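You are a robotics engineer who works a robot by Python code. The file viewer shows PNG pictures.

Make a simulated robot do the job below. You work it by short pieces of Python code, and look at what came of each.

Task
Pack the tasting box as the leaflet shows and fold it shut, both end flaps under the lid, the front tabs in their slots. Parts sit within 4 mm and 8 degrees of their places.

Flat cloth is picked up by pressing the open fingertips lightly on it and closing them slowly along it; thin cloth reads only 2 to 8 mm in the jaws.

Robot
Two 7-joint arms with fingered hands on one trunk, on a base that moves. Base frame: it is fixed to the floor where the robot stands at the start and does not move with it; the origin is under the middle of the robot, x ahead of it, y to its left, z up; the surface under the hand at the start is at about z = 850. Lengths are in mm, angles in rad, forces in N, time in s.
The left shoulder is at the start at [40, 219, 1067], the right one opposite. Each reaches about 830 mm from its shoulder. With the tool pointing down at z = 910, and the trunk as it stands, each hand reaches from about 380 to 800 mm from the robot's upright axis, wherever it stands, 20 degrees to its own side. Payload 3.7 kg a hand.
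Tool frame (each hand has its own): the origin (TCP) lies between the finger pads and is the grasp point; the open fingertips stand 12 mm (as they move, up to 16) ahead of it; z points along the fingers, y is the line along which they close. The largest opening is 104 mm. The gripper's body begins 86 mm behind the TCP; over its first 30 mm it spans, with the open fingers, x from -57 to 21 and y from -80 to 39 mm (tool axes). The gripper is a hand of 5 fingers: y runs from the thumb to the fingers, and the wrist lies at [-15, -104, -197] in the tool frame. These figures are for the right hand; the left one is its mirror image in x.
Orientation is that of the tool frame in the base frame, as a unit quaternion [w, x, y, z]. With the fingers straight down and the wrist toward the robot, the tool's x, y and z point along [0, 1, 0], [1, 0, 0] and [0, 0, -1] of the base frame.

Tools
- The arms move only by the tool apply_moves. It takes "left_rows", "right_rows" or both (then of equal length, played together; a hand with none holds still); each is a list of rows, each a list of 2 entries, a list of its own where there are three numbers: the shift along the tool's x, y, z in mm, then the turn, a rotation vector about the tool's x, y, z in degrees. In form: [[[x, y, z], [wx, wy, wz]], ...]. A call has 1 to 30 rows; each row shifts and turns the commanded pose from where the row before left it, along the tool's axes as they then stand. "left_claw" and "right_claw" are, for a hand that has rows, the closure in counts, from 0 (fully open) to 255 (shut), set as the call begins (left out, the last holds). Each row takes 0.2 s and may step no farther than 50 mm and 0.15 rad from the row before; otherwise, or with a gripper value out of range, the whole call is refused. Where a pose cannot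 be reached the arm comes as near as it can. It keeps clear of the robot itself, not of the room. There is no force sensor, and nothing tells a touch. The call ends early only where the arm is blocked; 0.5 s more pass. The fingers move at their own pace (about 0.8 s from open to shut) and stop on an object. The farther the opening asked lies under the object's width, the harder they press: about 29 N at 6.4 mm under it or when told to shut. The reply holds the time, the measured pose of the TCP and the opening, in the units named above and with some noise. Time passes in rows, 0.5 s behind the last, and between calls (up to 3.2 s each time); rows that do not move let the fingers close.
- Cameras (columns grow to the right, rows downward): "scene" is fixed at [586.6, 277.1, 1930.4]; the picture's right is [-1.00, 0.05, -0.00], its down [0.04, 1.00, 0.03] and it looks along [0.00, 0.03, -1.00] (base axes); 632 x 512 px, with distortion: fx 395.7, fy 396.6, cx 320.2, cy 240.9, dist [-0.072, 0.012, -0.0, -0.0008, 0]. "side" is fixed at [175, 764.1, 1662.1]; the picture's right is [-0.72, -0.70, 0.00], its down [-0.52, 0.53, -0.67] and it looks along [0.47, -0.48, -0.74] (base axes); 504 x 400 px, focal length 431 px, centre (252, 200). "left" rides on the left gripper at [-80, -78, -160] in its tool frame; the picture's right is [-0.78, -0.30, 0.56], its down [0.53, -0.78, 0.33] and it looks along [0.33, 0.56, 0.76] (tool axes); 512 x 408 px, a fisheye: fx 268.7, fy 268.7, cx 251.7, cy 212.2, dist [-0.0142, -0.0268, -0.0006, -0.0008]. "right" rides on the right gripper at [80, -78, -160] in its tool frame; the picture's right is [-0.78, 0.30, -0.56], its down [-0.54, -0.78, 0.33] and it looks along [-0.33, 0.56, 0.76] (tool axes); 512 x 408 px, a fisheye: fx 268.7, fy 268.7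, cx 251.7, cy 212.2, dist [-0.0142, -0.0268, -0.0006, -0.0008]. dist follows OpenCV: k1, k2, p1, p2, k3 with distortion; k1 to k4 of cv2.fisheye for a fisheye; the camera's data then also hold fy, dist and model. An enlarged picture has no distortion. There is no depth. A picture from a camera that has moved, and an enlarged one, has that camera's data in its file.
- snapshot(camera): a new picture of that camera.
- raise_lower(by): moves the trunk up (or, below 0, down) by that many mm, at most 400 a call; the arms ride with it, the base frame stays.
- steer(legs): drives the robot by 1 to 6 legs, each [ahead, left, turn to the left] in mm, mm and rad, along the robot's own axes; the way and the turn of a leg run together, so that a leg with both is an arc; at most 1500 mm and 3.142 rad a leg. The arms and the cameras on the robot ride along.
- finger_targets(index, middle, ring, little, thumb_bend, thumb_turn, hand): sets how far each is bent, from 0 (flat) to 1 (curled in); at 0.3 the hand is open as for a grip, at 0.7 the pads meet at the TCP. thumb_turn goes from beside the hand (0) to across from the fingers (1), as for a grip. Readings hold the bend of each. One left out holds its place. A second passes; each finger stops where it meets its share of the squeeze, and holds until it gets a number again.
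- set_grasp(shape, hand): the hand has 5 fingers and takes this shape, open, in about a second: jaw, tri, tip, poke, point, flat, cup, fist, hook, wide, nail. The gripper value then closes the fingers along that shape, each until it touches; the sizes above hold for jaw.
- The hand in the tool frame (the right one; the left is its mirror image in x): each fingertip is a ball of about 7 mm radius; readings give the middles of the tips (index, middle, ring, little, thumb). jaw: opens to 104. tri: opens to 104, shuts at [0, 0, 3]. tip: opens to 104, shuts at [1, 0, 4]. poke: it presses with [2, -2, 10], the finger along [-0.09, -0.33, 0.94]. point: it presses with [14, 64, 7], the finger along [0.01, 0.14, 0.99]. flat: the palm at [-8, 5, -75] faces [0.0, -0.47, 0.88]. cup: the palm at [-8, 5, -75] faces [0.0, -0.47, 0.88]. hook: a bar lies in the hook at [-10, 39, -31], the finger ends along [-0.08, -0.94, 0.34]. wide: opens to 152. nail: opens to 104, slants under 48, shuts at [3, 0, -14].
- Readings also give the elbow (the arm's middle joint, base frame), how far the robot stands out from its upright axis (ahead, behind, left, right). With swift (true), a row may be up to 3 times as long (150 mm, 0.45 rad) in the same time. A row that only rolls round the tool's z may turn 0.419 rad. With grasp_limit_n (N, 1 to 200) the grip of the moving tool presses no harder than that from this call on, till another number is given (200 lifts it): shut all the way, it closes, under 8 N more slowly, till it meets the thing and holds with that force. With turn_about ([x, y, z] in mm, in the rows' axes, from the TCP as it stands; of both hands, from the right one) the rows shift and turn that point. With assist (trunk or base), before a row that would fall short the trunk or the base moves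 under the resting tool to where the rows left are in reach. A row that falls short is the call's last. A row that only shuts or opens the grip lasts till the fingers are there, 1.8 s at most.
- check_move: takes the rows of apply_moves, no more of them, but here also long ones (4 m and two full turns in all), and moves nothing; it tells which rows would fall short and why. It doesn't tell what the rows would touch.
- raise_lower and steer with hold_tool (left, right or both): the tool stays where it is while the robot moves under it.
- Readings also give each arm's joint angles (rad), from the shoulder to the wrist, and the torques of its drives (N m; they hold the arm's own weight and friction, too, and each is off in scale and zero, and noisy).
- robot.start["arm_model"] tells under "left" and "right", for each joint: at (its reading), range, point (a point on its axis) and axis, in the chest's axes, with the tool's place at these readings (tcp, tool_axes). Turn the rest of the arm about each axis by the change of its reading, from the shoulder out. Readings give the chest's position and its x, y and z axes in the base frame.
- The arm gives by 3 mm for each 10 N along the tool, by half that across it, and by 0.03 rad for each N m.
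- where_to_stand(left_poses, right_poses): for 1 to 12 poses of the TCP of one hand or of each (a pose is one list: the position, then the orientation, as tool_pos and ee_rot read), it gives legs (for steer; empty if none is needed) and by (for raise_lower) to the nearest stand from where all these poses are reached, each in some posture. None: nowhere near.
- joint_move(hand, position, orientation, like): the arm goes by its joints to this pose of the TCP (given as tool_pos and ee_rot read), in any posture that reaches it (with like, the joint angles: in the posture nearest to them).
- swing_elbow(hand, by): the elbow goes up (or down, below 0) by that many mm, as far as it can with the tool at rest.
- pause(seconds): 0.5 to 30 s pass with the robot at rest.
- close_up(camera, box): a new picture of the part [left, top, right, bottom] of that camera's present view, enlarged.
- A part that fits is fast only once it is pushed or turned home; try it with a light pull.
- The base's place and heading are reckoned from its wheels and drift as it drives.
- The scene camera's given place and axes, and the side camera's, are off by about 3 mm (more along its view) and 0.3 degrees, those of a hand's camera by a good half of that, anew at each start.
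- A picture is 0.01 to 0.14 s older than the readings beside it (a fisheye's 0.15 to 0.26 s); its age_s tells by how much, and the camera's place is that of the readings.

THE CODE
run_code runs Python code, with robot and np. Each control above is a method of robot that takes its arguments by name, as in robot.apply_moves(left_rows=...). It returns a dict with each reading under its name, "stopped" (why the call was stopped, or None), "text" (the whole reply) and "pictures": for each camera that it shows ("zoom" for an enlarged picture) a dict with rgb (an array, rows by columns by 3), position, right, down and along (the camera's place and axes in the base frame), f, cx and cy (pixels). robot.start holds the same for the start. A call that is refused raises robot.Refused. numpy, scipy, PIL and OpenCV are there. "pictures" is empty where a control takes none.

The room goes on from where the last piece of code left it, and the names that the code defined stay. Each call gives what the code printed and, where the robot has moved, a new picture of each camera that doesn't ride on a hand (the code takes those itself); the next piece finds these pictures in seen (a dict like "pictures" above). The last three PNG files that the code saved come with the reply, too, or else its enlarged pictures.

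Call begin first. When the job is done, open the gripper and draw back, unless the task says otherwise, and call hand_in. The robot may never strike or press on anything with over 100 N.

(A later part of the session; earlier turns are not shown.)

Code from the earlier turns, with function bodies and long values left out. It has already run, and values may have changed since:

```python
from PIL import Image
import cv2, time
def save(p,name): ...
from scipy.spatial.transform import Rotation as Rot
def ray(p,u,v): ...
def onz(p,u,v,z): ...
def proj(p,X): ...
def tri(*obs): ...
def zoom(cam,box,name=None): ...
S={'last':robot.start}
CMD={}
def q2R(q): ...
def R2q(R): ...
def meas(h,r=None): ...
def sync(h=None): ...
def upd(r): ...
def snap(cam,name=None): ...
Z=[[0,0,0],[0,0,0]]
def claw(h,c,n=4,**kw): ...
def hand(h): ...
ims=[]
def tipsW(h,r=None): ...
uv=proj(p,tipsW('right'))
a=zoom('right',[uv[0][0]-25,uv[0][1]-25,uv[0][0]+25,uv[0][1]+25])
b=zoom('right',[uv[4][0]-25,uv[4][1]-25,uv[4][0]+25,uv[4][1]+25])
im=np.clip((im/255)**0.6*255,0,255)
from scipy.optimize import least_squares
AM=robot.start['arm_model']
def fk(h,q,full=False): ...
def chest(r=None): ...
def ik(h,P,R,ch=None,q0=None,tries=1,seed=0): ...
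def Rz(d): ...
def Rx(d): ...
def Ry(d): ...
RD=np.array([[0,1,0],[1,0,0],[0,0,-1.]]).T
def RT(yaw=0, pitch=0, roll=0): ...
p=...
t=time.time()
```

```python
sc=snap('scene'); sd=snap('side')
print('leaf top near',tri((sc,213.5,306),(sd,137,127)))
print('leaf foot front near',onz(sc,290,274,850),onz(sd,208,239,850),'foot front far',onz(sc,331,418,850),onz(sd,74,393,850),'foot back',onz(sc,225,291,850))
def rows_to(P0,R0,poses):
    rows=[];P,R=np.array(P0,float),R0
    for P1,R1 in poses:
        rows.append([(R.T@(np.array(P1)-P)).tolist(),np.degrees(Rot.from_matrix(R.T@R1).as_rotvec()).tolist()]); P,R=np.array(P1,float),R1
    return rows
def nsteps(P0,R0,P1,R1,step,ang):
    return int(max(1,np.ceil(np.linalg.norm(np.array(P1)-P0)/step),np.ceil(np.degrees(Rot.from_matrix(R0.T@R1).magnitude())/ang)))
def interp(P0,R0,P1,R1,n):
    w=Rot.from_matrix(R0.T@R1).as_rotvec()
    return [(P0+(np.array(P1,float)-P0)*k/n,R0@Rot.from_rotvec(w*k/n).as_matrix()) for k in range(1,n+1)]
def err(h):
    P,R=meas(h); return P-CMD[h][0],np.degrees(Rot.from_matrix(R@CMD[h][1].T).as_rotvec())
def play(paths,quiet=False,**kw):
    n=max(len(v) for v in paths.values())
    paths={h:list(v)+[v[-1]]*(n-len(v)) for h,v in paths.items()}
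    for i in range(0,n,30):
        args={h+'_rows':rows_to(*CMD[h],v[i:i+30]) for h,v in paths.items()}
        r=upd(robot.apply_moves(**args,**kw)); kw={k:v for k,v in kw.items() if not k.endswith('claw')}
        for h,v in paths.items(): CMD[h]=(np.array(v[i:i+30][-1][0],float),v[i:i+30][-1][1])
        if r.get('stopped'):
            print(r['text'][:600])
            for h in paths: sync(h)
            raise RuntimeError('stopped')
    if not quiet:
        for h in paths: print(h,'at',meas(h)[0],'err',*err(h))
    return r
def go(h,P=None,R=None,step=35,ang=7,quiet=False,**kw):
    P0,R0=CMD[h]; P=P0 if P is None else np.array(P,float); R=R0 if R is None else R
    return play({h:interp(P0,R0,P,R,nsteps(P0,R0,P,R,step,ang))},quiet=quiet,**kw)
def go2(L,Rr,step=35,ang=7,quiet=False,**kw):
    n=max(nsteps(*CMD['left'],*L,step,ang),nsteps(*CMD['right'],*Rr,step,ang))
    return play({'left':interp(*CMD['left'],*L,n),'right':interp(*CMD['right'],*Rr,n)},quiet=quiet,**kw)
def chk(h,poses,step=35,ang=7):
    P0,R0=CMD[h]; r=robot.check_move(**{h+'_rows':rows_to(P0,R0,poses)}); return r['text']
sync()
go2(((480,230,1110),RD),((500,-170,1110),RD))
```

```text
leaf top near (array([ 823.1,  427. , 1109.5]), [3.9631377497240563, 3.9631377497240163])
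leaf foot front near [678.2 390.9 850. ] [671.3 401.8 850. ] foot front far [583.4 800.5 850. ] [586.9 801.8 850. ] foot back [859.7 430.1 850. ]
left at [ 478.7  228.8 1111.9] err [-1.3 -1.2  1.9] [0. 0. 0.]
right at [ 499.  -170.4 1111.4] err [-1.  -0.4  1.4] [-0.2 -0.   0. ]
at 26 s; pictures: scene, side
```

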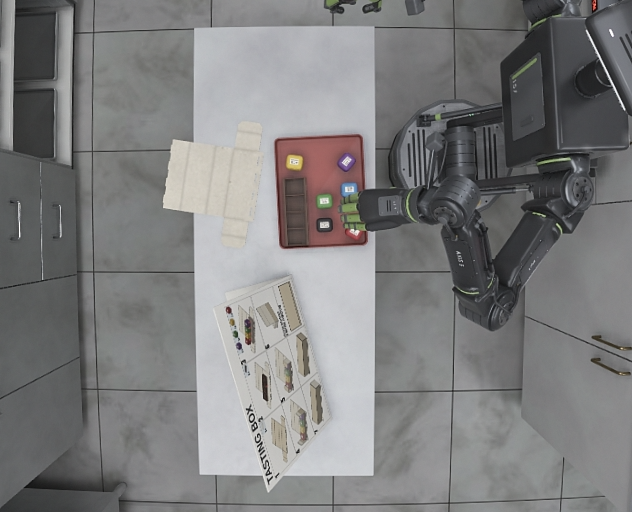

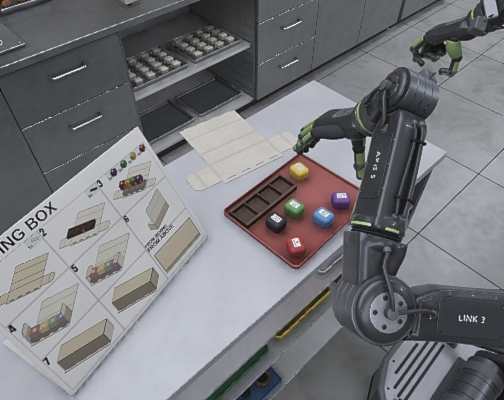

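```python
r=upd(robot.steer(legs=[[0,150,0],[120,0,0]])); sync()
print(r['robot x, y, heading'],r['left_tool_pos'],r['right_tool_pos'],r['chest position'],r['stands out'])
pl=snap('left','a.png'); pr=snap('right','b.png')
```

```text
[115.8, 151.4, -0.003] [594.8, 377.3, 1112.5] [616.1, -21.9, 1111.4] [119.2, 149.6, 1066.4] [565.0, 396.0, 522.0, 481.0]
at 29 s; pictures: scene, side, a.png, b.png
```

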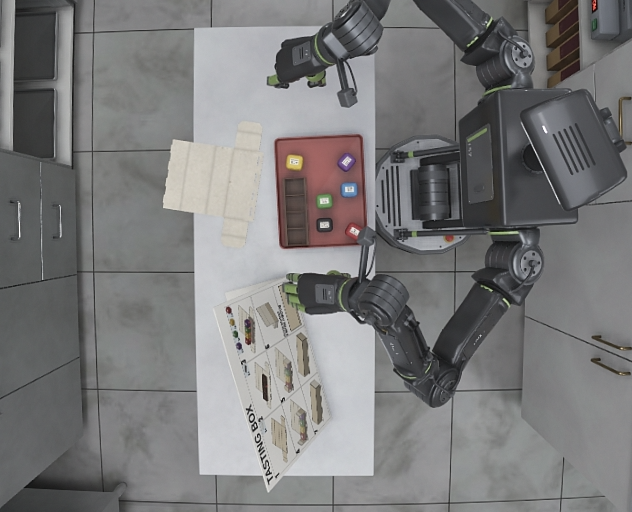

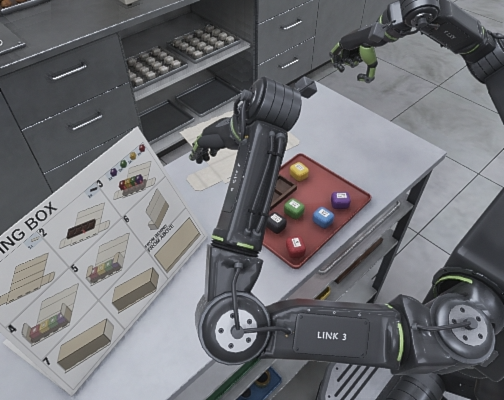

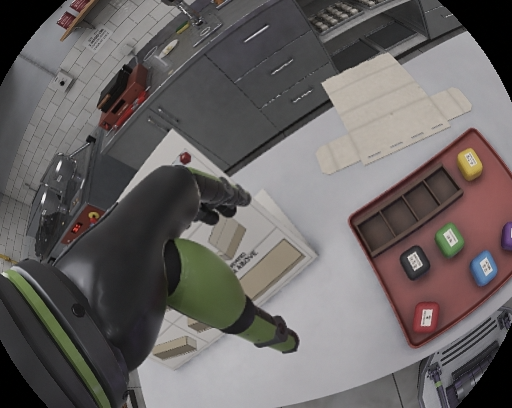

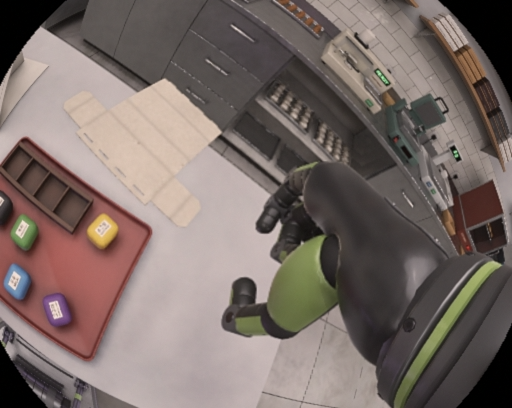

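```python
def ortho(p,c,half,z,s=4,yaw=0,grid=10,gamma=1.0,label=True):
    # view with frame x up, y left; c centre in base; half=(hx,hy); labels are offsets in the turned frame (or base coords if yaw==0)
    hx,hy=half; H,W=int(2*hx*s),int(2*hy*s)
    a=hx-(np.arange(H)+.5)/s; b=hy-(np.arange(W)+.5)/s
    A,B=np.meshgrid(a,b,indexing='ij'); Rr=Rz(yaw)
    X=np.stack([c[0]+Rr[0,0]*A+Rr[0,1]*B,c[1]+Rr[1,0]*A+Rr[1,1]*B,np.full_like(A,z)],-1).reshape(-1,3)
    uv=proj(p,X).reshape(H,W,2).astype(np.float32)
    im=cv2.remap(np.asarray(p['rgb']).astype(np.uint8),uv[...,0],uv[...,1],cv2.INTER_CUBIC)
    if gamma!=1: im=(255*(im/255.)**gamma).astype(np.uint8)
    im=np.ascontiguousarray(im)
    if grid:
        ox,oy=(c[0],c[1]) if yaw==0 else (0,0)
        for gx in np.arange(np.ceil((ox-hx)/grid)*grid,ox+hx,grid):
            for gy in np.arange(np.ceil((oy-hy)/grid)*grid,oy+hy,grid):
                u=int(round((hy-(gy-oy))*s-.5)); v=int(round((hx-(gx-ox))*s-.5))
                big=(gx%50==0 and gy%50==0)
                cv2.circle(im,(u,v),2 if big else 0,(255,0,0) if big else (0,90,255),-1)
                if big and label: cv2.putText(im,f'{gx:.0f},{gy:.0f}',(u+3,v-3),cv2.FONT_HERSHEY_SIMPLEX,0.35,(255,0,0),1,cv2.LINE_AA)
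    return im
def zoomon(cam,pts,margin=8,name=None,p=None):
    p=p or snap(cam); uv=proj(p,pts); lo=uv.min(0)-margin; hi=uv.max(0)+margin
    H,W=p['rgb'].shape[:2]
    return zoom(cam,[max(0,lo[0]),max(0,lo[1]),min(W,hi[0]),min(H,hi[1])],name)
def show(ims,name,axis=1):
    if not isinstance(ims,list): ims=[ims]
    m=max(i.shape[1-axis] for i in ims); out=[]
    for i in ims:
        pad=[(0,0),(0,0),(0,0)]; pad[1-axis]=(0,m-i.shape[1-axis]); out.append(np.pad(np.asarray(i).astype(np.uint8),pad))
    Image.fromarray(np.concatenate(out,axis)).save(name)
pts=[(730,-40,850),(870,-40,850),(780,325,850),(900,320,850)]
zl=zoomon('left',pts); zr=zoomon('right',pts); zs=zoomon('scene',pts)
show(ortho(zl,(810,140),(100,190),850,s=3),'a.png');show(ortho(zr,(810,140),(100,190),850,s=3),'b.png');show(ortho(zs,(810,140),(100,190),850,s=3),'c.png')
```

```text
at 29 s; pictures: a.png, b.png, c.png
```

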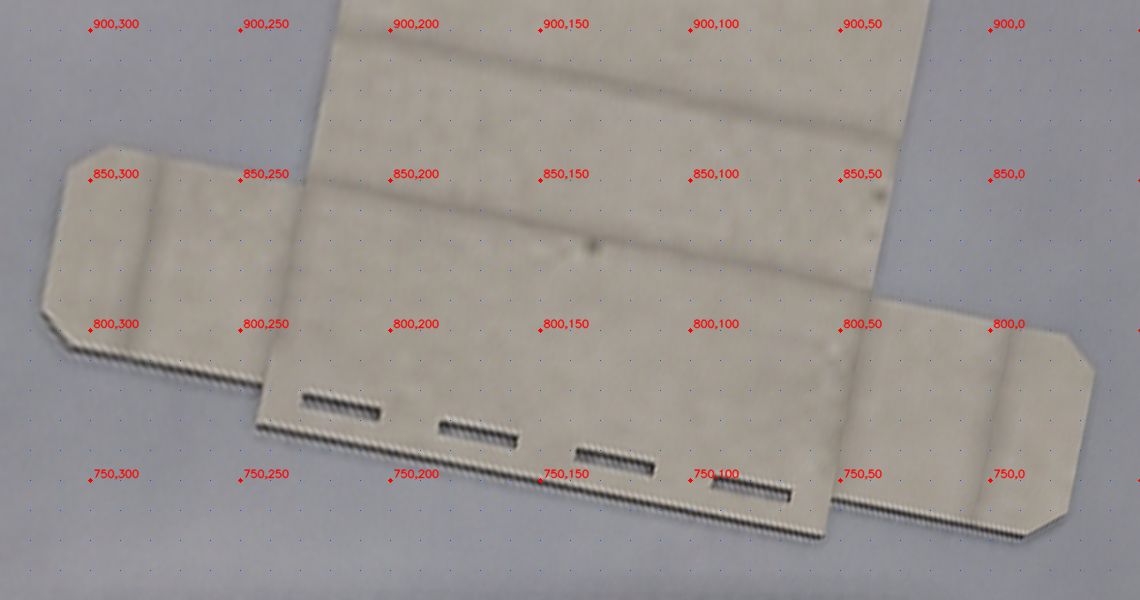

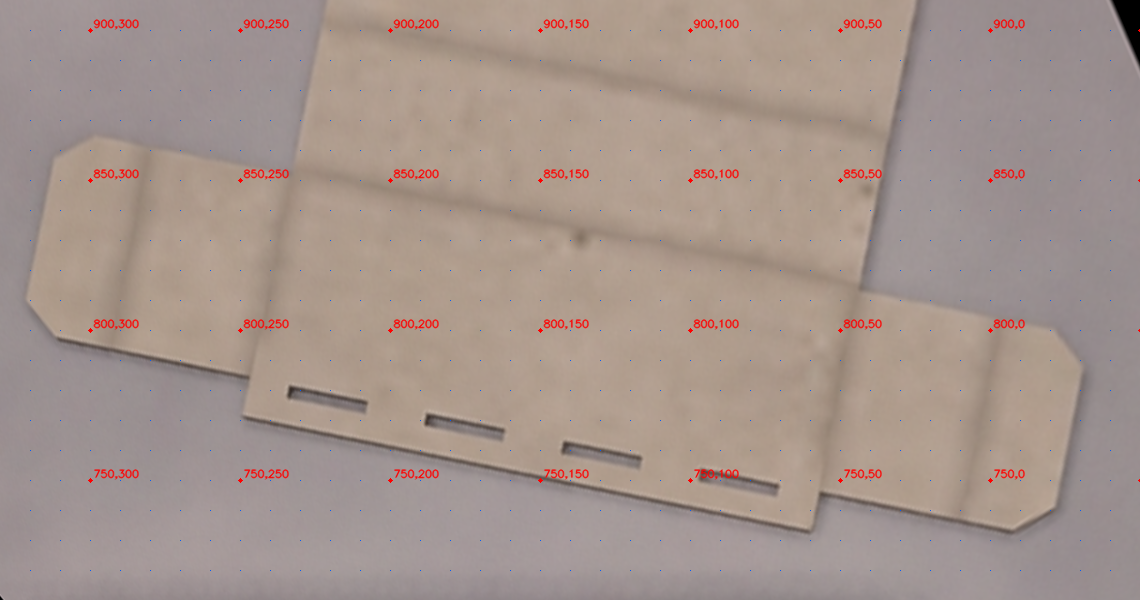

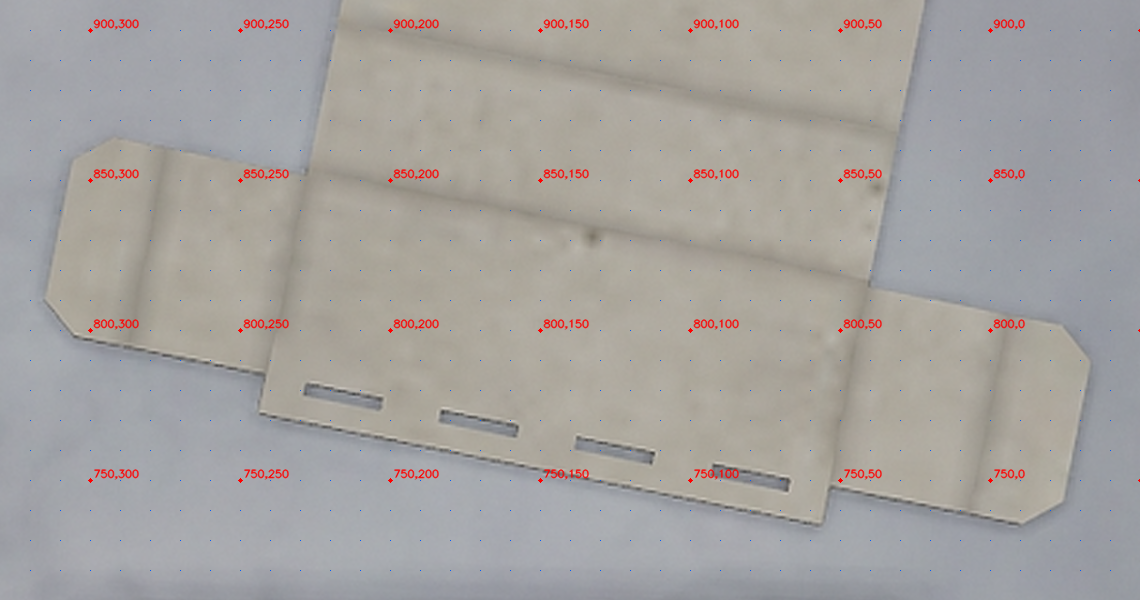

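```python
go('right',(720,-30,930),RD)
robot.pause(seconds=0.5)
pr=snap('right','a.png')
zr1=zoomon('right',[(730,-40,850),(815,-40,850),(730,110,850),(815,110,850)],name='b.png')
zr2=zoomon('right',[(615,80,850),(700,80,850),(615,300,850),(700,300,870),(615,80,890)],name='c.png')
```

```text
right at [720.5 -29.3 929.4] err [ 0.5  0.7 -0.6] [-0.2  0.   0. ]
at 32 s; pictures: scene, side, a.png, b.png, c.png
```

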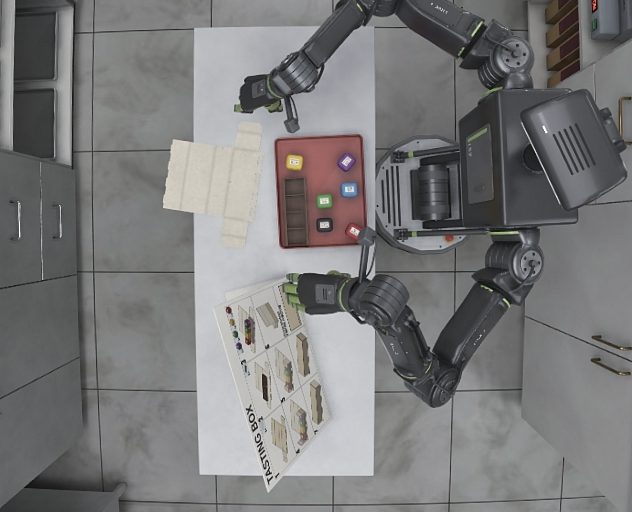

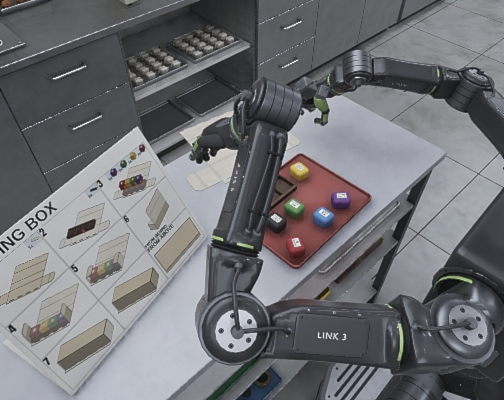

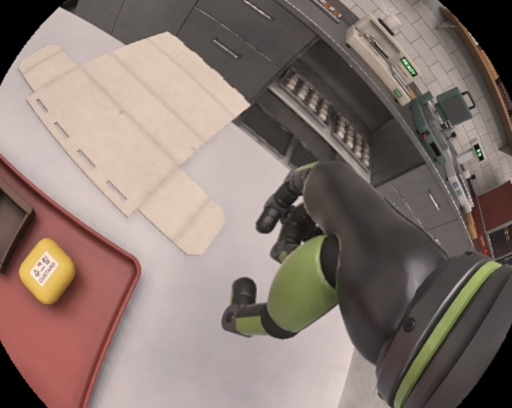

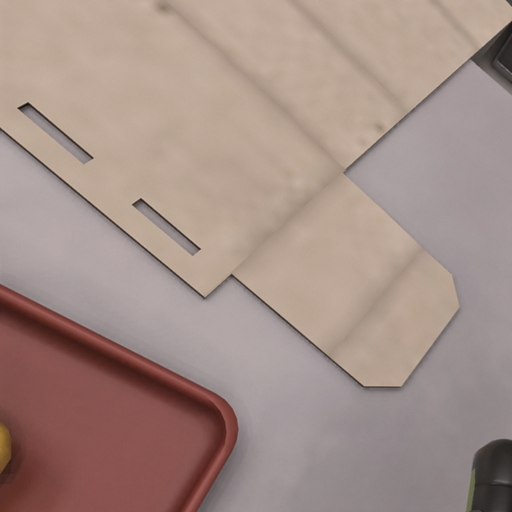

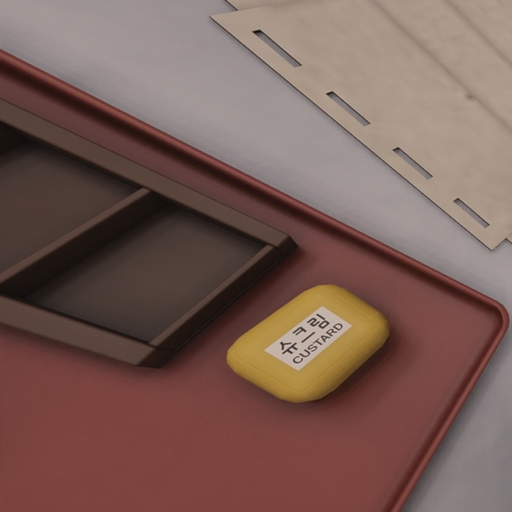

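```python
pts=[(610,90,850),(710,90,850),(620,300,850),(720,300,870),(615,90,890)]
zl2=zoomon('left',pts,name='a.png'); zs2=zoomon('scene',pts,name='b.png')
go('right',(700,70,1010),RD); robot.pause(seconds=0.5)
zr3=zoomon('right',pts,name='c.png')
```

```text
right at [ 700.    69.7 1010.3] err [ 0.  -0.3  0.3] [-0.2  0.   0. ]
at 34 s; pictures: scene, side, a.png, b.png, c.png
```

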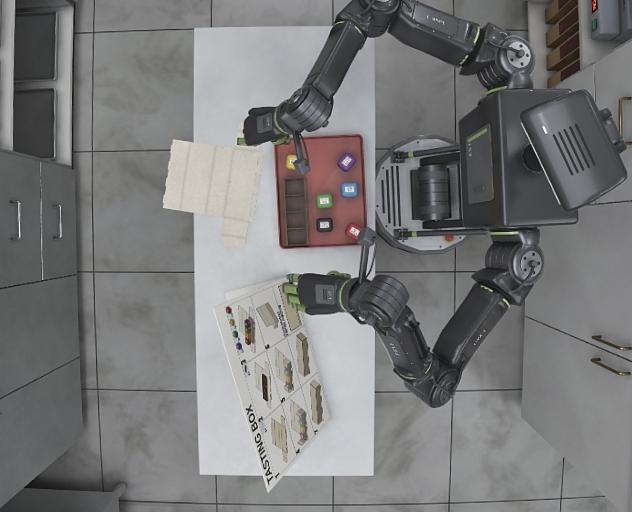

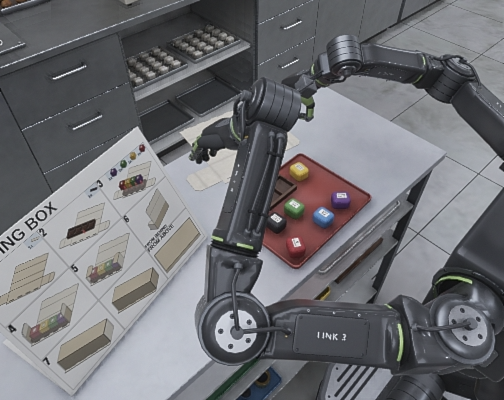

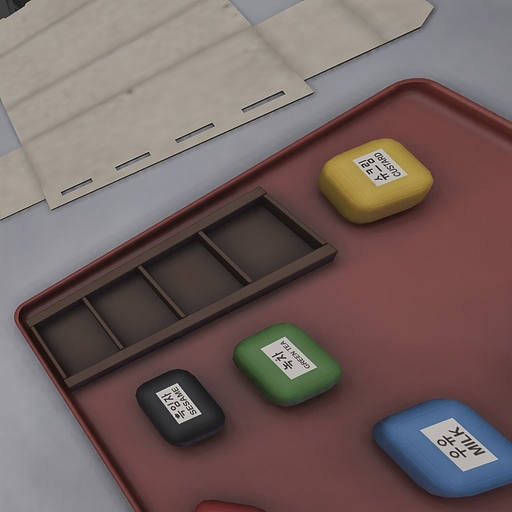

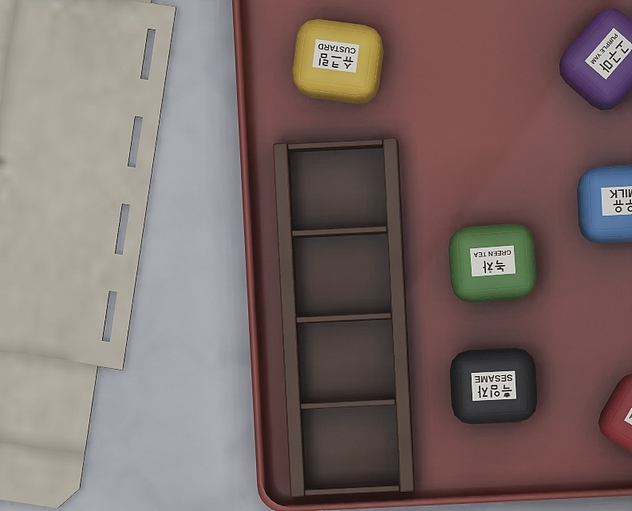

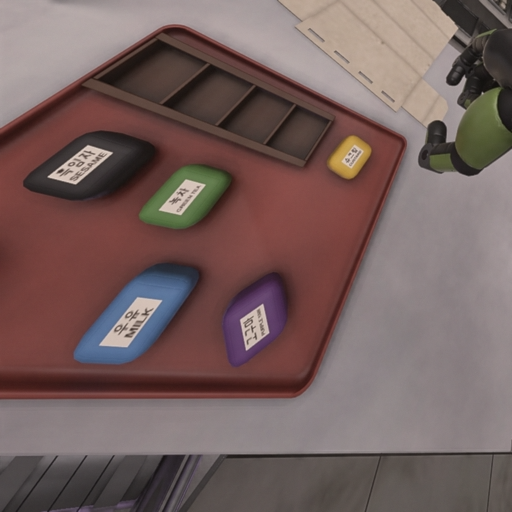

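```python
print('ins far-',tri((zl2,262,187),(zr2,291,237),(zs2,274,144),(zr3,335,117)))
print('ins near-',tri((zl2,337,249),(zr2,139,364),(zs2,397,138),(zr3,304,166)))
print('ins near+',tri((zl2,66,387),(zs2,413,492),(zr3,82,84)))
print('ins far+',tri((zl2,29,326),(zs2,291,496),(zr3,161,33)))
print('ins near- bottom',tri((zl2,332,259),(zr2,160,367)))
print('ylabel',tri((zl2,380,168),(zr2,308,338),(zs2,338,55)))
print('glabel',tri((zl2,288,358),(zr3,182,197),(zs2,492,261)))
print('blank-',tri((zl2,314,93),(zr1,205,297),(zs2,175,7)))
print('blank+',tri((zl2,51,209),(zr2,210,16),(zs2,123,369)))
print('tray corner',tri((zl2,415,79),(zr2,508,316)))
zs3=zoom('scene',[268,128,378,252])
show([ortho(zs3,(590,165),(140,170),872,s=3.5)],'a.png')
zside=zoom('side',[180,160,240,200],'b.png')
zside2=zoom('side',[275,195,335,265],'c.png')
```

```text
ins far- (array([682.2, 134.4, 871.5]), [3.700012942732401, 1.3580332272120916, 2.9849302488018896, 2.007117195699809])
ins near- (array([620.6, 134.5, 873. ]), [2.6134878388901437, 0.9030818144419132, 1.9089159998307519, 1.8189772838077043])
ins near+ (array([620.1, 315.7, 872.5]), [2.224641477502136, 2.0868643224589407, 1.1591543700233105])
ins far+ (array([681.1, 315.6, 868.6]), [5.457478542910995, 4.156230173986367, 3.3825963713580443])
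ins near- bottom (array([619. , 134.8, 857.9]), [1.6400747553110497, 1.6400747553107038])
ylabel (array([646.8,  94.3, 891.4]), [2.643762188662505, 1.9340908042888825, 2.5859752773508804])
glabel (array([573.4, 201. , 892.5]), [2.956233173622744, 1.9159389146304806, 3.0642160024159635])
blank- (array([732.8,  57.9, 851.1]), [2.919499538620475, 2.2793382901882806, 2.4414433505538025])
blank+ (array([768.6, 244.7, 855.6]), [2.719831515649024, 1.46816536703816, 2.0490102795813527])
tray corner (array([694.9,  29.1, 865.5]), [1.7775990693022, 1.7775990693020316])
at 34 s; pictures: a.png, b.png, c.png
```

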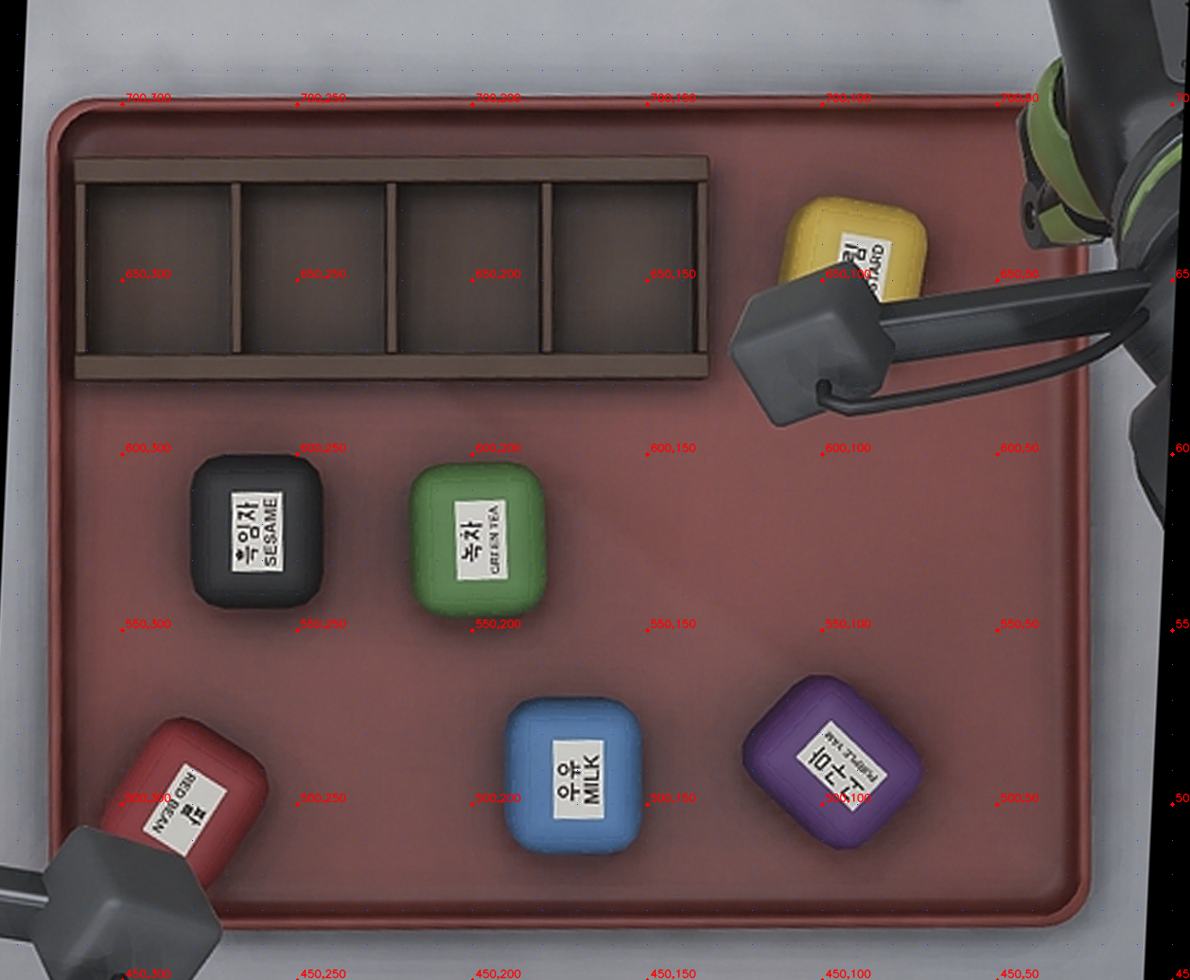

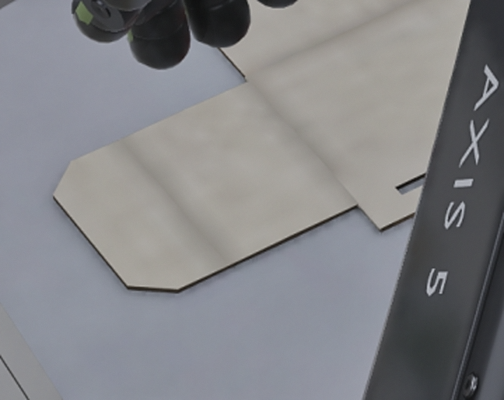

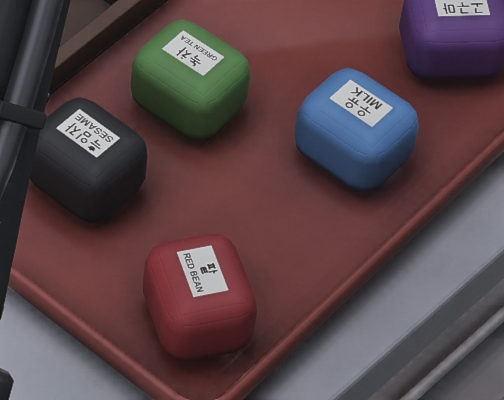

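```python
def corners(B):
    o=np.array([B['x'],B['y'],B['z']]); Rr=Rz(B['yaw'])
    return lambda a,b,c=0:o+Rr@np.array([a,b,c])
B=dict(x=833.,y=135.,z=852.,yaw=-11.1)
W=corners(B)
views=[]
def takeview(cam):
    p=snap(cam); out=[]
    for pts in ([W(-85,-180),W(5,-180),W(-85,0),W(5,0)],[W(-85,180),W(5,180),W(-85,0),W(5,0)],[W(0,100),W(0,-100),W(180,100),W(180,-100)]):
        uv=proj(p,pts); H,Wd=p['rgb'].shape[:2]
        lo=uv.min(0)-6; hi=uv.max(0)+6
        if lo[0]<0 or lo[1]<0 or hi[0]>Wd or hi[1]>H: continue
        z=zoom(cam,[lo[0],lo[1],hi[0],hi[1]]); z['cam']=cam; out.append(z)
    views.extend(out); return p
ims=[]
for P,R in [((700,-30,1000),RT(0)),((690,-50,960),RT(-25,15)),((720,-30,980),RT(30,10)),((660,-40,950),RT(10,35,15)),((760,-60,1050),RT(15,10,20)),((620,-60,1080),RT(0))]:
    go('right',P,R,quiet=True); robot.pause(seconds=0.6); ims.append(takeview('right')['rgb'][::2,::2])
show([np.hstack(ims[:3]),np.hstack(ims[3:])],'a.png',0); print(len(views))
```

```text
15
at 47 s; pictures: scene, side, a.png
```

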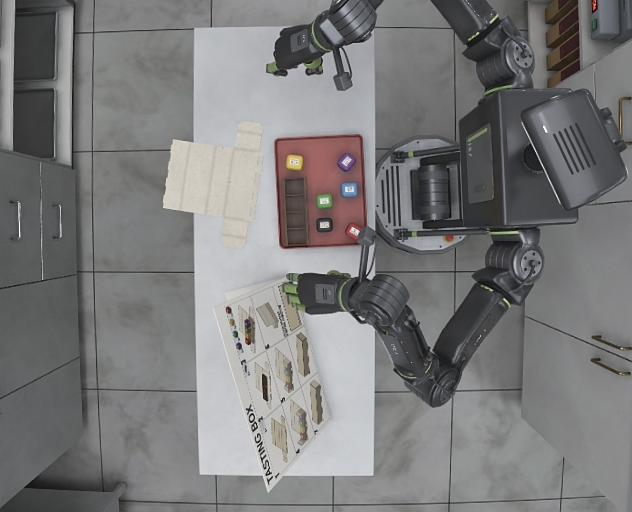

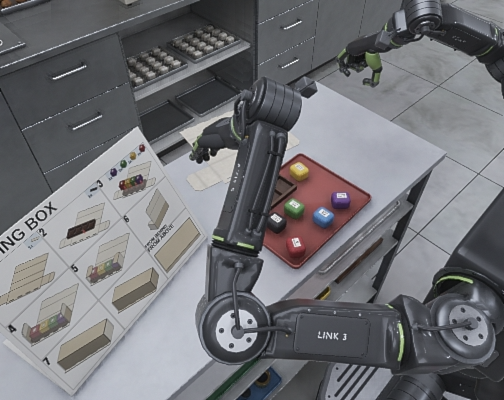

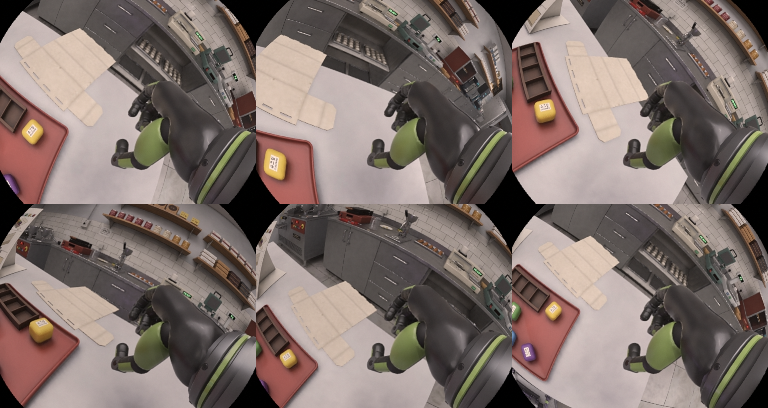

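```python
upd(robot.set_grasp(shape='nail',hand='left')); claw('left',165)
ims=[]
for P,R in [((640,300,1060),RT(0)),((700,290,990),RT(0)),((700,280,970),RT(15,15)),((720,280,990),RT(-30,10)),((660,290,970),RT(-10,30,-15)),((600,330,1100),RT(0))]:
    go('left',P,R,quiet=True); robot.pause(seconds=0.6); ims.append(takeview('left')['rgb'][::2,::2])
go('left',(520,330,1110),RT(0))
takeview('scene'); takeview('side')
show([np.hstack(ims[:3]),np.hstack(ims[3:])],'a.png',0); print(len(views))
```

```text
left at [ 520.9  331.2 1111.5] err [0.9 1.2 1.5] [-0.4  0.1  0.2]
38
at 63 s; pictures: scene, side, a.png
```

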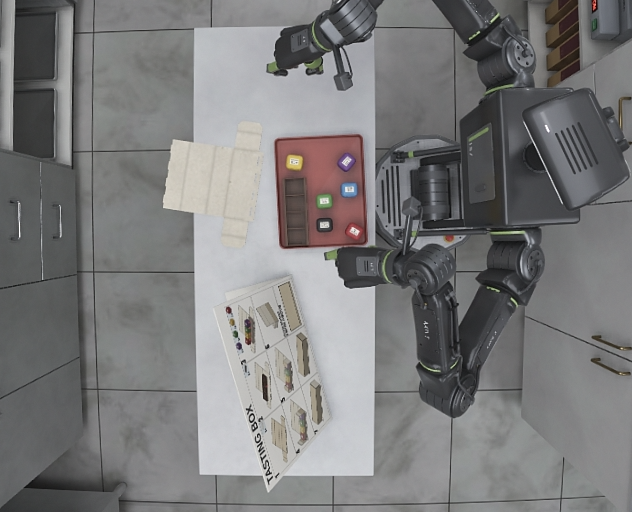

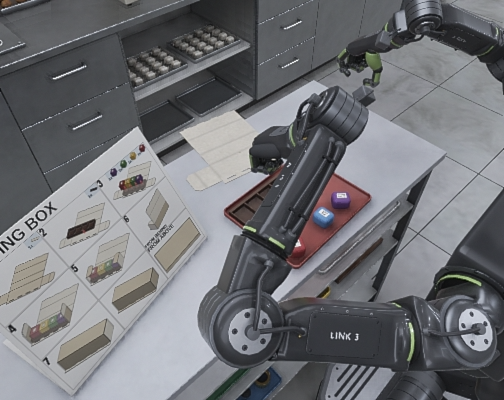

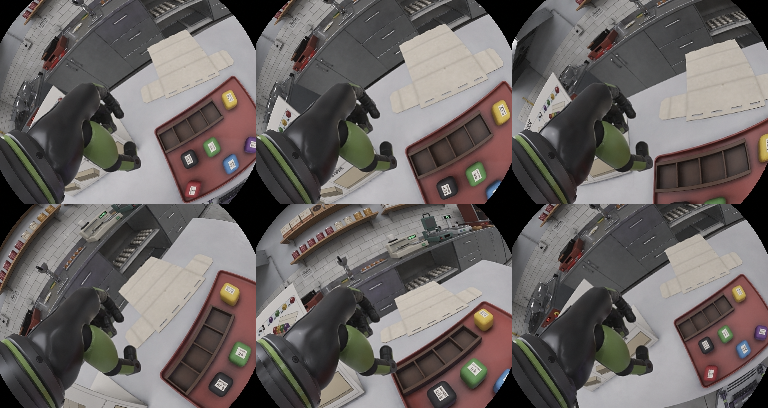

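```python
from scipy.ndimage import map_coordinates, gaussian_filter1d
CAL={k:np.zeros(6) for k in ['left','right','scene','side']}
def camR(p): return np.stack([p['right'],p['down'],p['along']],1).astype(float)
def corr(p,cam=None,cal=None):
    cam=cam or p['cam']; c=CAL[cam] if cal is None else cal
    q=dict(p); R=camR(p); q['position']=np.array(p['position'])+R@c[:3]; R2=R@Rot.from_rotvec(np.radians(c[3:])).as_matrix()
    q['right'],q['down'],q['along']=R2.T; q['cam']=cam; return q
D0=dict(hw=95.,near=-81.,wf=-67.5,wb=-0.5,tip=174.5,s0=-73.,s1=-69.)
def segs(D):
    # (axis of normal, sign outward, value, range along other axis)
    s=[(0,-1,D['near'],(-90,90))]
    for g in (1,-1):
        s+=[(1,g,g*D['hw'],(10,80)),(1,g,g*D['hw'],(90,160)),(0,-1,D['wf'],(g*103,g*158)),(0,1,D['wb'],(g*103,g*158)),(1,g,g*D['tip'],(-52,-16))]
    return s
def detect(p,B,D,rng_=6):
    W=corners(B); im=np.asarray(p['rgb']).astype(float); ch=(im[...,0]+im[...,1])/2-0.35*im[...,2]; H,Wd=ch.shape; out=[]
    t=np.arange(-rng_,rng_+.01,0.1)
    for i,(ax,sg,val,(r0,r1)) in enumerate(segs(D)):
        for u in np.linspace(r0,r1,max(4,int(abs(r1-r0)/10))):
            prof=0;ok=True
            for du in (-1,1,0):
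                X=np.array([W(val+sg*k,u+du) if ax==0 else W(u+du,val+sg*k) for k in (t[0],t[-1])]); X=X[0]+(X[1]-X[0])*((t-t[0])/(t[-1]-t[0]))[:,None]
                uv=proj(p,X)
                if uv.min()<2 or uv[:,0].max()>Wd-3 or uv[:,1].max()>H-3: ok=False;break
                prof=prof+map_coordinates(ch,[uv[:,1],uv[:,0]],order=1)/3
            if not ok: continue
            g=-gaussian_filter1d(prof,3,order=1); k=int(np.argmax(g[5:-5]))+5
            if g[k]<0.5 or prof[max(0,k-25):k-8].mean()<80: continue
            out.append((i,uv[k][0],uv[k][1]))
    return out
obs=[]
for v in views:
    d=np.array(detect(v,B,D0))
    if len(d)>5: obs.append((v,d[:,0].astype(int),np.stack([(d[:,1]-v['cx'])/v['f'],(d[:,2]-v['cy'])/v['f'],np.ones(len(d))],1)))
print(len(obs),sum(len(o[1]) for o in obs))
cams=['left','right','scene','side']; dk=['hw','near','wf','tip']
def unpack(x):
    Bx=dict(x=x[0],y=x[1],z=x[2],yaw=x[3]); D=dict(D0); D.update(dict(zip(dk,x[4:8]))); return Bx,D,{c:x[8+6*i:14+6*i] for i,c in enumerate(cams)}
def resid(x,split=False):
    Bx,D,C=unpack(x); sg=segs(D); ax=np.array([s[0] for s in sg]); val=np.array([s[2] for s in sg]); out=[]
    for v,idx,dirs in obs:
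        q=corr(v,cal=C[v['cam']]); w=dirs@camR(q).T; o=q['position']; X=o+w*((Bx['z']-o[2])/w[:,2])[:,None]
        L=(X-[Bx['x'],Bx['y'],0])@Rz(Bx['yaw']); out.append(L[np.arange(len(L)),ax[idx]]-val[idx])
    if split: return out
    pri=[C[c]/np.array(([2]*3+[.2]*3) if c in('left','right') else ([5]*3+[.4]*3))*1.5 for c in cams]
    return np.concatenate(out+pri)
x0=np.r_[B['x'],B['y'],B['z'],B['yaw'],[D0[k] for k in dk],np.zeros(24)]
o=least_squares(resid,x0,loss='soft_l1',f_scale=0.7)
Bf,Df,Cf=unpack(o.x); print(Bf,Df); 
for c in cams: print(c,np.round(Cf[c],2).tolist())
for (v,_,_),r in zip(obs,resid(o.x,True)): print(v['cam'],len(r),round(float(np.median(np.abs(r))),2),end='; ')
```

```text
code19:29: RuntimeWarning: Mean of empty slice.
  if g[k]<0.5 or prof[max(0,k-25):k-8].mean()<80: continue
numpy/_core/_methods.py:144: RuntimeWarning: invalid value encountered in scalar divide
  ret = ret.dtype.type(ret / rcount)
38 1418
{'x': np.float64(830.5362083646875), 'y': np.float64(135.69553410789987), 'z': np.float64(852.817619023656), 'yaw': np.float64(-11.286924368228656)} {'hw': np.float64(94.5585994478579), 'near': np.float64(-80.6456637615146), 'wf': np.float64(-67.5769074492261), 'wb': -0.5, 'tip': np.float64(171.98613871262245), 's0': -73.0, 's1': -69.0}
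left [-3.47, -3.37, 3.19, -0.2, 0.43, 0.27]
right [0.83, 0.97, 2.38, 0.01, 0.03, -0.11]
scene [-0.18, -0.24, 3.62, -0.06, 0.06, 0.08]
side [1.59, -1.43, 7.73, 0.04, 0.17, 0.02]
right 36 0.14; right 42 0.17; right 44 0.11; right 33 0.43; right 28 0.29; right 31 0.45; right 40 0.27; right 39 0.21; right 48 0.17; right 38 0.09; right 33 0.13; right 38 0.23; right 36 0.07; right 39 0.43; right 46 0.2; left 41 0.25; left 36 0.46; left 46 0.84; left 55 0.94; left 36 0.6; left 46 0.71; left 36 1.09; left 54 0.93; left 36 0.8; left 39 0.39; left 38 0.27; left 25 1.01; left 24 0.87; left 36 0.85; left 41 0.41; left 39 0.21; left 49 0.51; scene 32 0.08; scene 34 0.06; scene 32 0.12; side 11 0.12; side 32 0.04; side 29 0.09;
at 63 s; pictures: none, as the robot has not moved
```

```python
import warnings; warnings.filterwarnings('ignore')
CAL.update({c:Cf[c].copy() for c in cams}); B=Bf; D0=Df; W=corners(B)
ims=[]
for h in ['left','right']:
    T=[]
    for k in range(6): r=upd(robot.pause(seconds=0.5)); T.append(r[h+'_fingertips'])
    T=np.mean(T,0); p=snap(h); P,R=meas(h); X=P+T@R.T
    z=zoomon(h,X[[0,4]],margin=22,p=p); im=np.ascontiguousarray(z['rgb']).astype(np.uint8)
    # tool pose consistent with this picture
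    for q,col in ((z,(255,0,0)),(corr(z,h),(0,255,0))):
        for x in X[[0,4]]:
            uv=proj(q,x)[0]; d=(x-q['position'])@q['along']; cv2.circle(im,(int(uv[0]),int(uv[1])),int(7*q['f']/d),col,1)
    ims.append(im)
show(ims,'a.png')
rs=resid(o.x,True)
for (v,idx,_),r in zip(obs,rs):
    if v['cam']=='left': print([ (int(i),round(float(np.median(r[idx==i])),1)) for i in np.unique(idx)])
```

```text
[(0, -0.2), (6, -1.4), (7, -1.6), (8, -0.2), (9, 0.1), (10, -2.0)]
[(0, -0.3), (1, -0.8), (2, -1.1), (3, -0.3), (4, -0.5), (5, -0.5)]
[(0, -0.3), (1, -0.7), (2, -1.2), (4, -0.5), (6, -1.5), (7, -1.6), (8, -0.4), (9, -0.2)]
[(0, 1.1), (1, -0.1), (2, -0.4), (4, 1.2), (6, -0.7), (7, -0.9), (8, 1.0), (9, 1.1), (10, -1.3)]
[(0, 0.7), (1, -0.3), (2, -0.6), (3, 0.8), (4, 0.6), (5, -0.0)]
[(0, 0.7), (1, -0.2), (2, -0.5), (4, 0.9), (6, -0.7), (7, -0.9), (8, 0.7), (9, 0.9)]
[(0, -1.0), (1, 2.3), (2, 1.9), (3, -0.9), (4, -0.9), (5, 2.8)]
[(0, -0.9), (1, 2.5), (2, 2.1), (3, -0.6), (4, -0.6), (6, 1.0), (7, 0.8), (8, -0.8), (9, -0.2)]
[(0, -0.8), (6, 0.2), (7, 0.3), (8, -0.9), (9, -1.2), (10, 0.0)]
[(0, -0.6), (1, 0.1), (2, -0.2), (3, -0.4), (4, -0.8), (5, 0.1)]
[(0, -0.8), (1, 0.0), (2, -0.2), (4, -0.9), (6, 0.2), (7, 0.3), (9, -1.3)]
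[(0, 9.4), (6, 0.8), (7, 0.7), (10, 1.4)]
[(0, 9.8), (1, -0.3), (2, -1.0), (5, -0.1)]
[(0, 10.0), (1, -0.3), (2, -1.0), (6, 0.9), (7, 0.7)]
[(0, 0.4), (6, 0.7), (7, 0.5), (8, 0.3), (9, 0.6), (10, 0.3)]
[(0, 0.1), (1, 1.4), (2, 1.0), (3, 0.1), (4, 0.1), (5, 1.7)]
[(0, 0.3), (1, 1.5), (2, 1.1), (4, 0.3), (6, 0.6), (7, 0.5), (8, 0.3), (9, 0.5)]
at 69 s; pictures: scene, side, a.png
```

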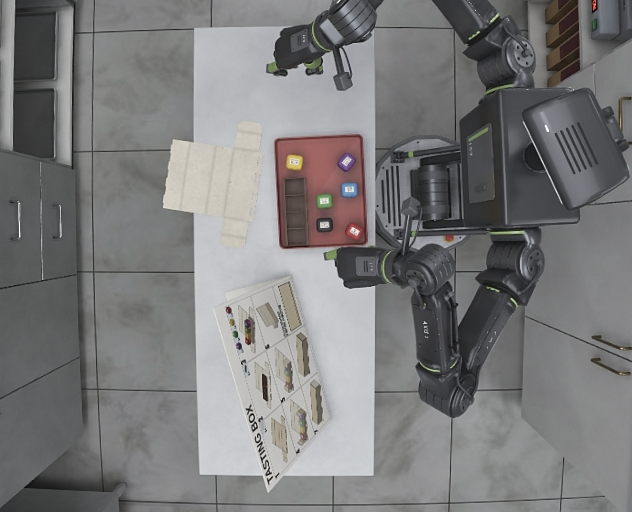

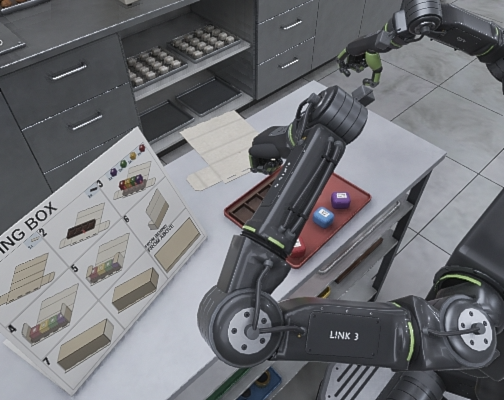

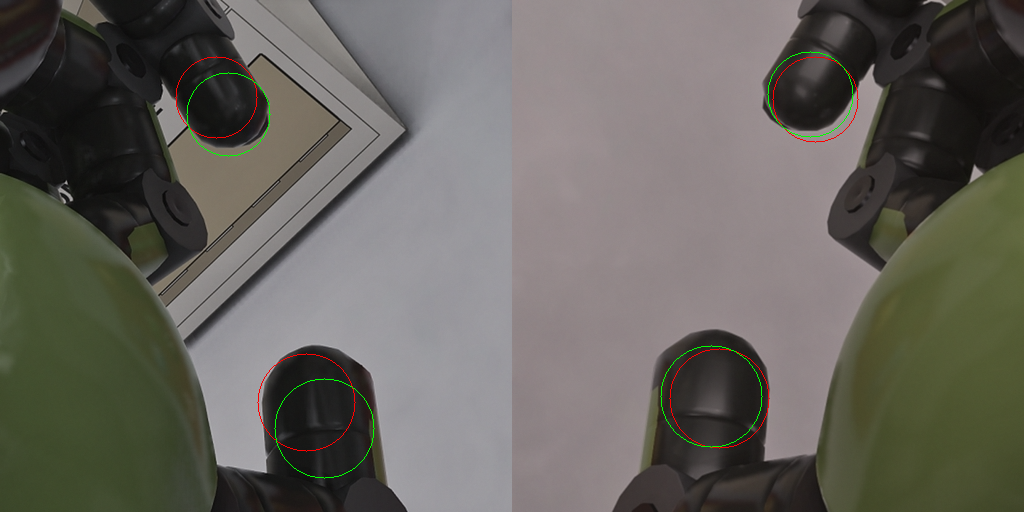

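```python
def build(rng_):
    obs=[]
    for v in views:
        d=np.array(detect(corr(v),B,D0,rng_))
        if len(d)>5: obs.append((v,d[:,0].astype(int),np.stack([(d[:,1]-v['cx'])/v['f'],(d[:,2]-v['cy'])/v['f'],np.ones(len(d))],1)))
    return obs
x=o.x.copy()
for it in range(2):
    obs=build(4)
    o=least_squares(resid,x,loss='soft_l1',f_scale=0.7); x=o.x
    Bf,Df,Cf=unpack(o.x); CAL.update({c:Cf[c].copy() for c in cams}); B=Bf; D0=Df; W=corners(B)
print({k:round(float(v),2) for k,v in B.items()},{k:round(float(v),2) for k,v in D0.items()})
for c in cams: print(c,np.round(Cf[c],2).tolist())
for (v,_,_),r in zip(obs,resid(o.x,True)): print(v['cam'],len(r),round(float(np.median(np.abs(r))),2),end='; ')
vl=[v for v in views if v['cam']=='left'][11]
show([vl['rgb']],'a.png')
vs=[v for v in views if v['cam']=='scene']
z=zoomon('scene',[W(-85,-180),W(180,-100),W(-85,180),W(180,100)])
show(ortho(corr(z,'scene'),W(45,0),(140,185),B['z'],s=3.5,yaw=B['yaw']),'b.png')
```

```text
{'x': 830.25, 'y': 134.47, 'z': 851.18, 'yaw': -11.65} {'hw': 94.48, 'near': -80.68, 'wf': -67.54, 'wb': -0.5, 'tip': 171.79, 's0': -73.0, 's1': -69.0}
left [-1.43, -2.8, 5.41, 0.06, 0.4, 0.55]
right [-0.72, 2.33, 2.66, -0.15, 0.23, 0.07]
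scene [-0.36, -0.4, 6.31, -0.08, 0.02, 0.44]
side [0.91, -1.26, 8.65, 0.02, 0.24, 0.26]
right 36 0.25; right 44 0.43; right 44 0.16; right 32 0.16; right 29 0.05; right 31 0.45; right 39 0.43; right 40 0.32; right 49 0.27; right 38 0.21; right 33 0.32; right 38 0.12; right 36 0.36; right 40 0.17; right 46 0.13; left 41 0.22; left 37 0.19; left 46 0.91; left 54 0.4; left 36 0.66; left 45 0.45; left 35 0.38; left 52 2.17; left 36 0.38; left 38 0.25; left 37 0.28; left 40 1.22; left 38 0.41; left 46 0.45; left 42 0.54; left 39 0.42; left 48 0.54; scene 32 0.07; scene 34 0.05; scene 33 0.15; side 15 0.18; side 33 0.08; side 34 0.09;
at 69 s; pictures: a.png, b.png
```

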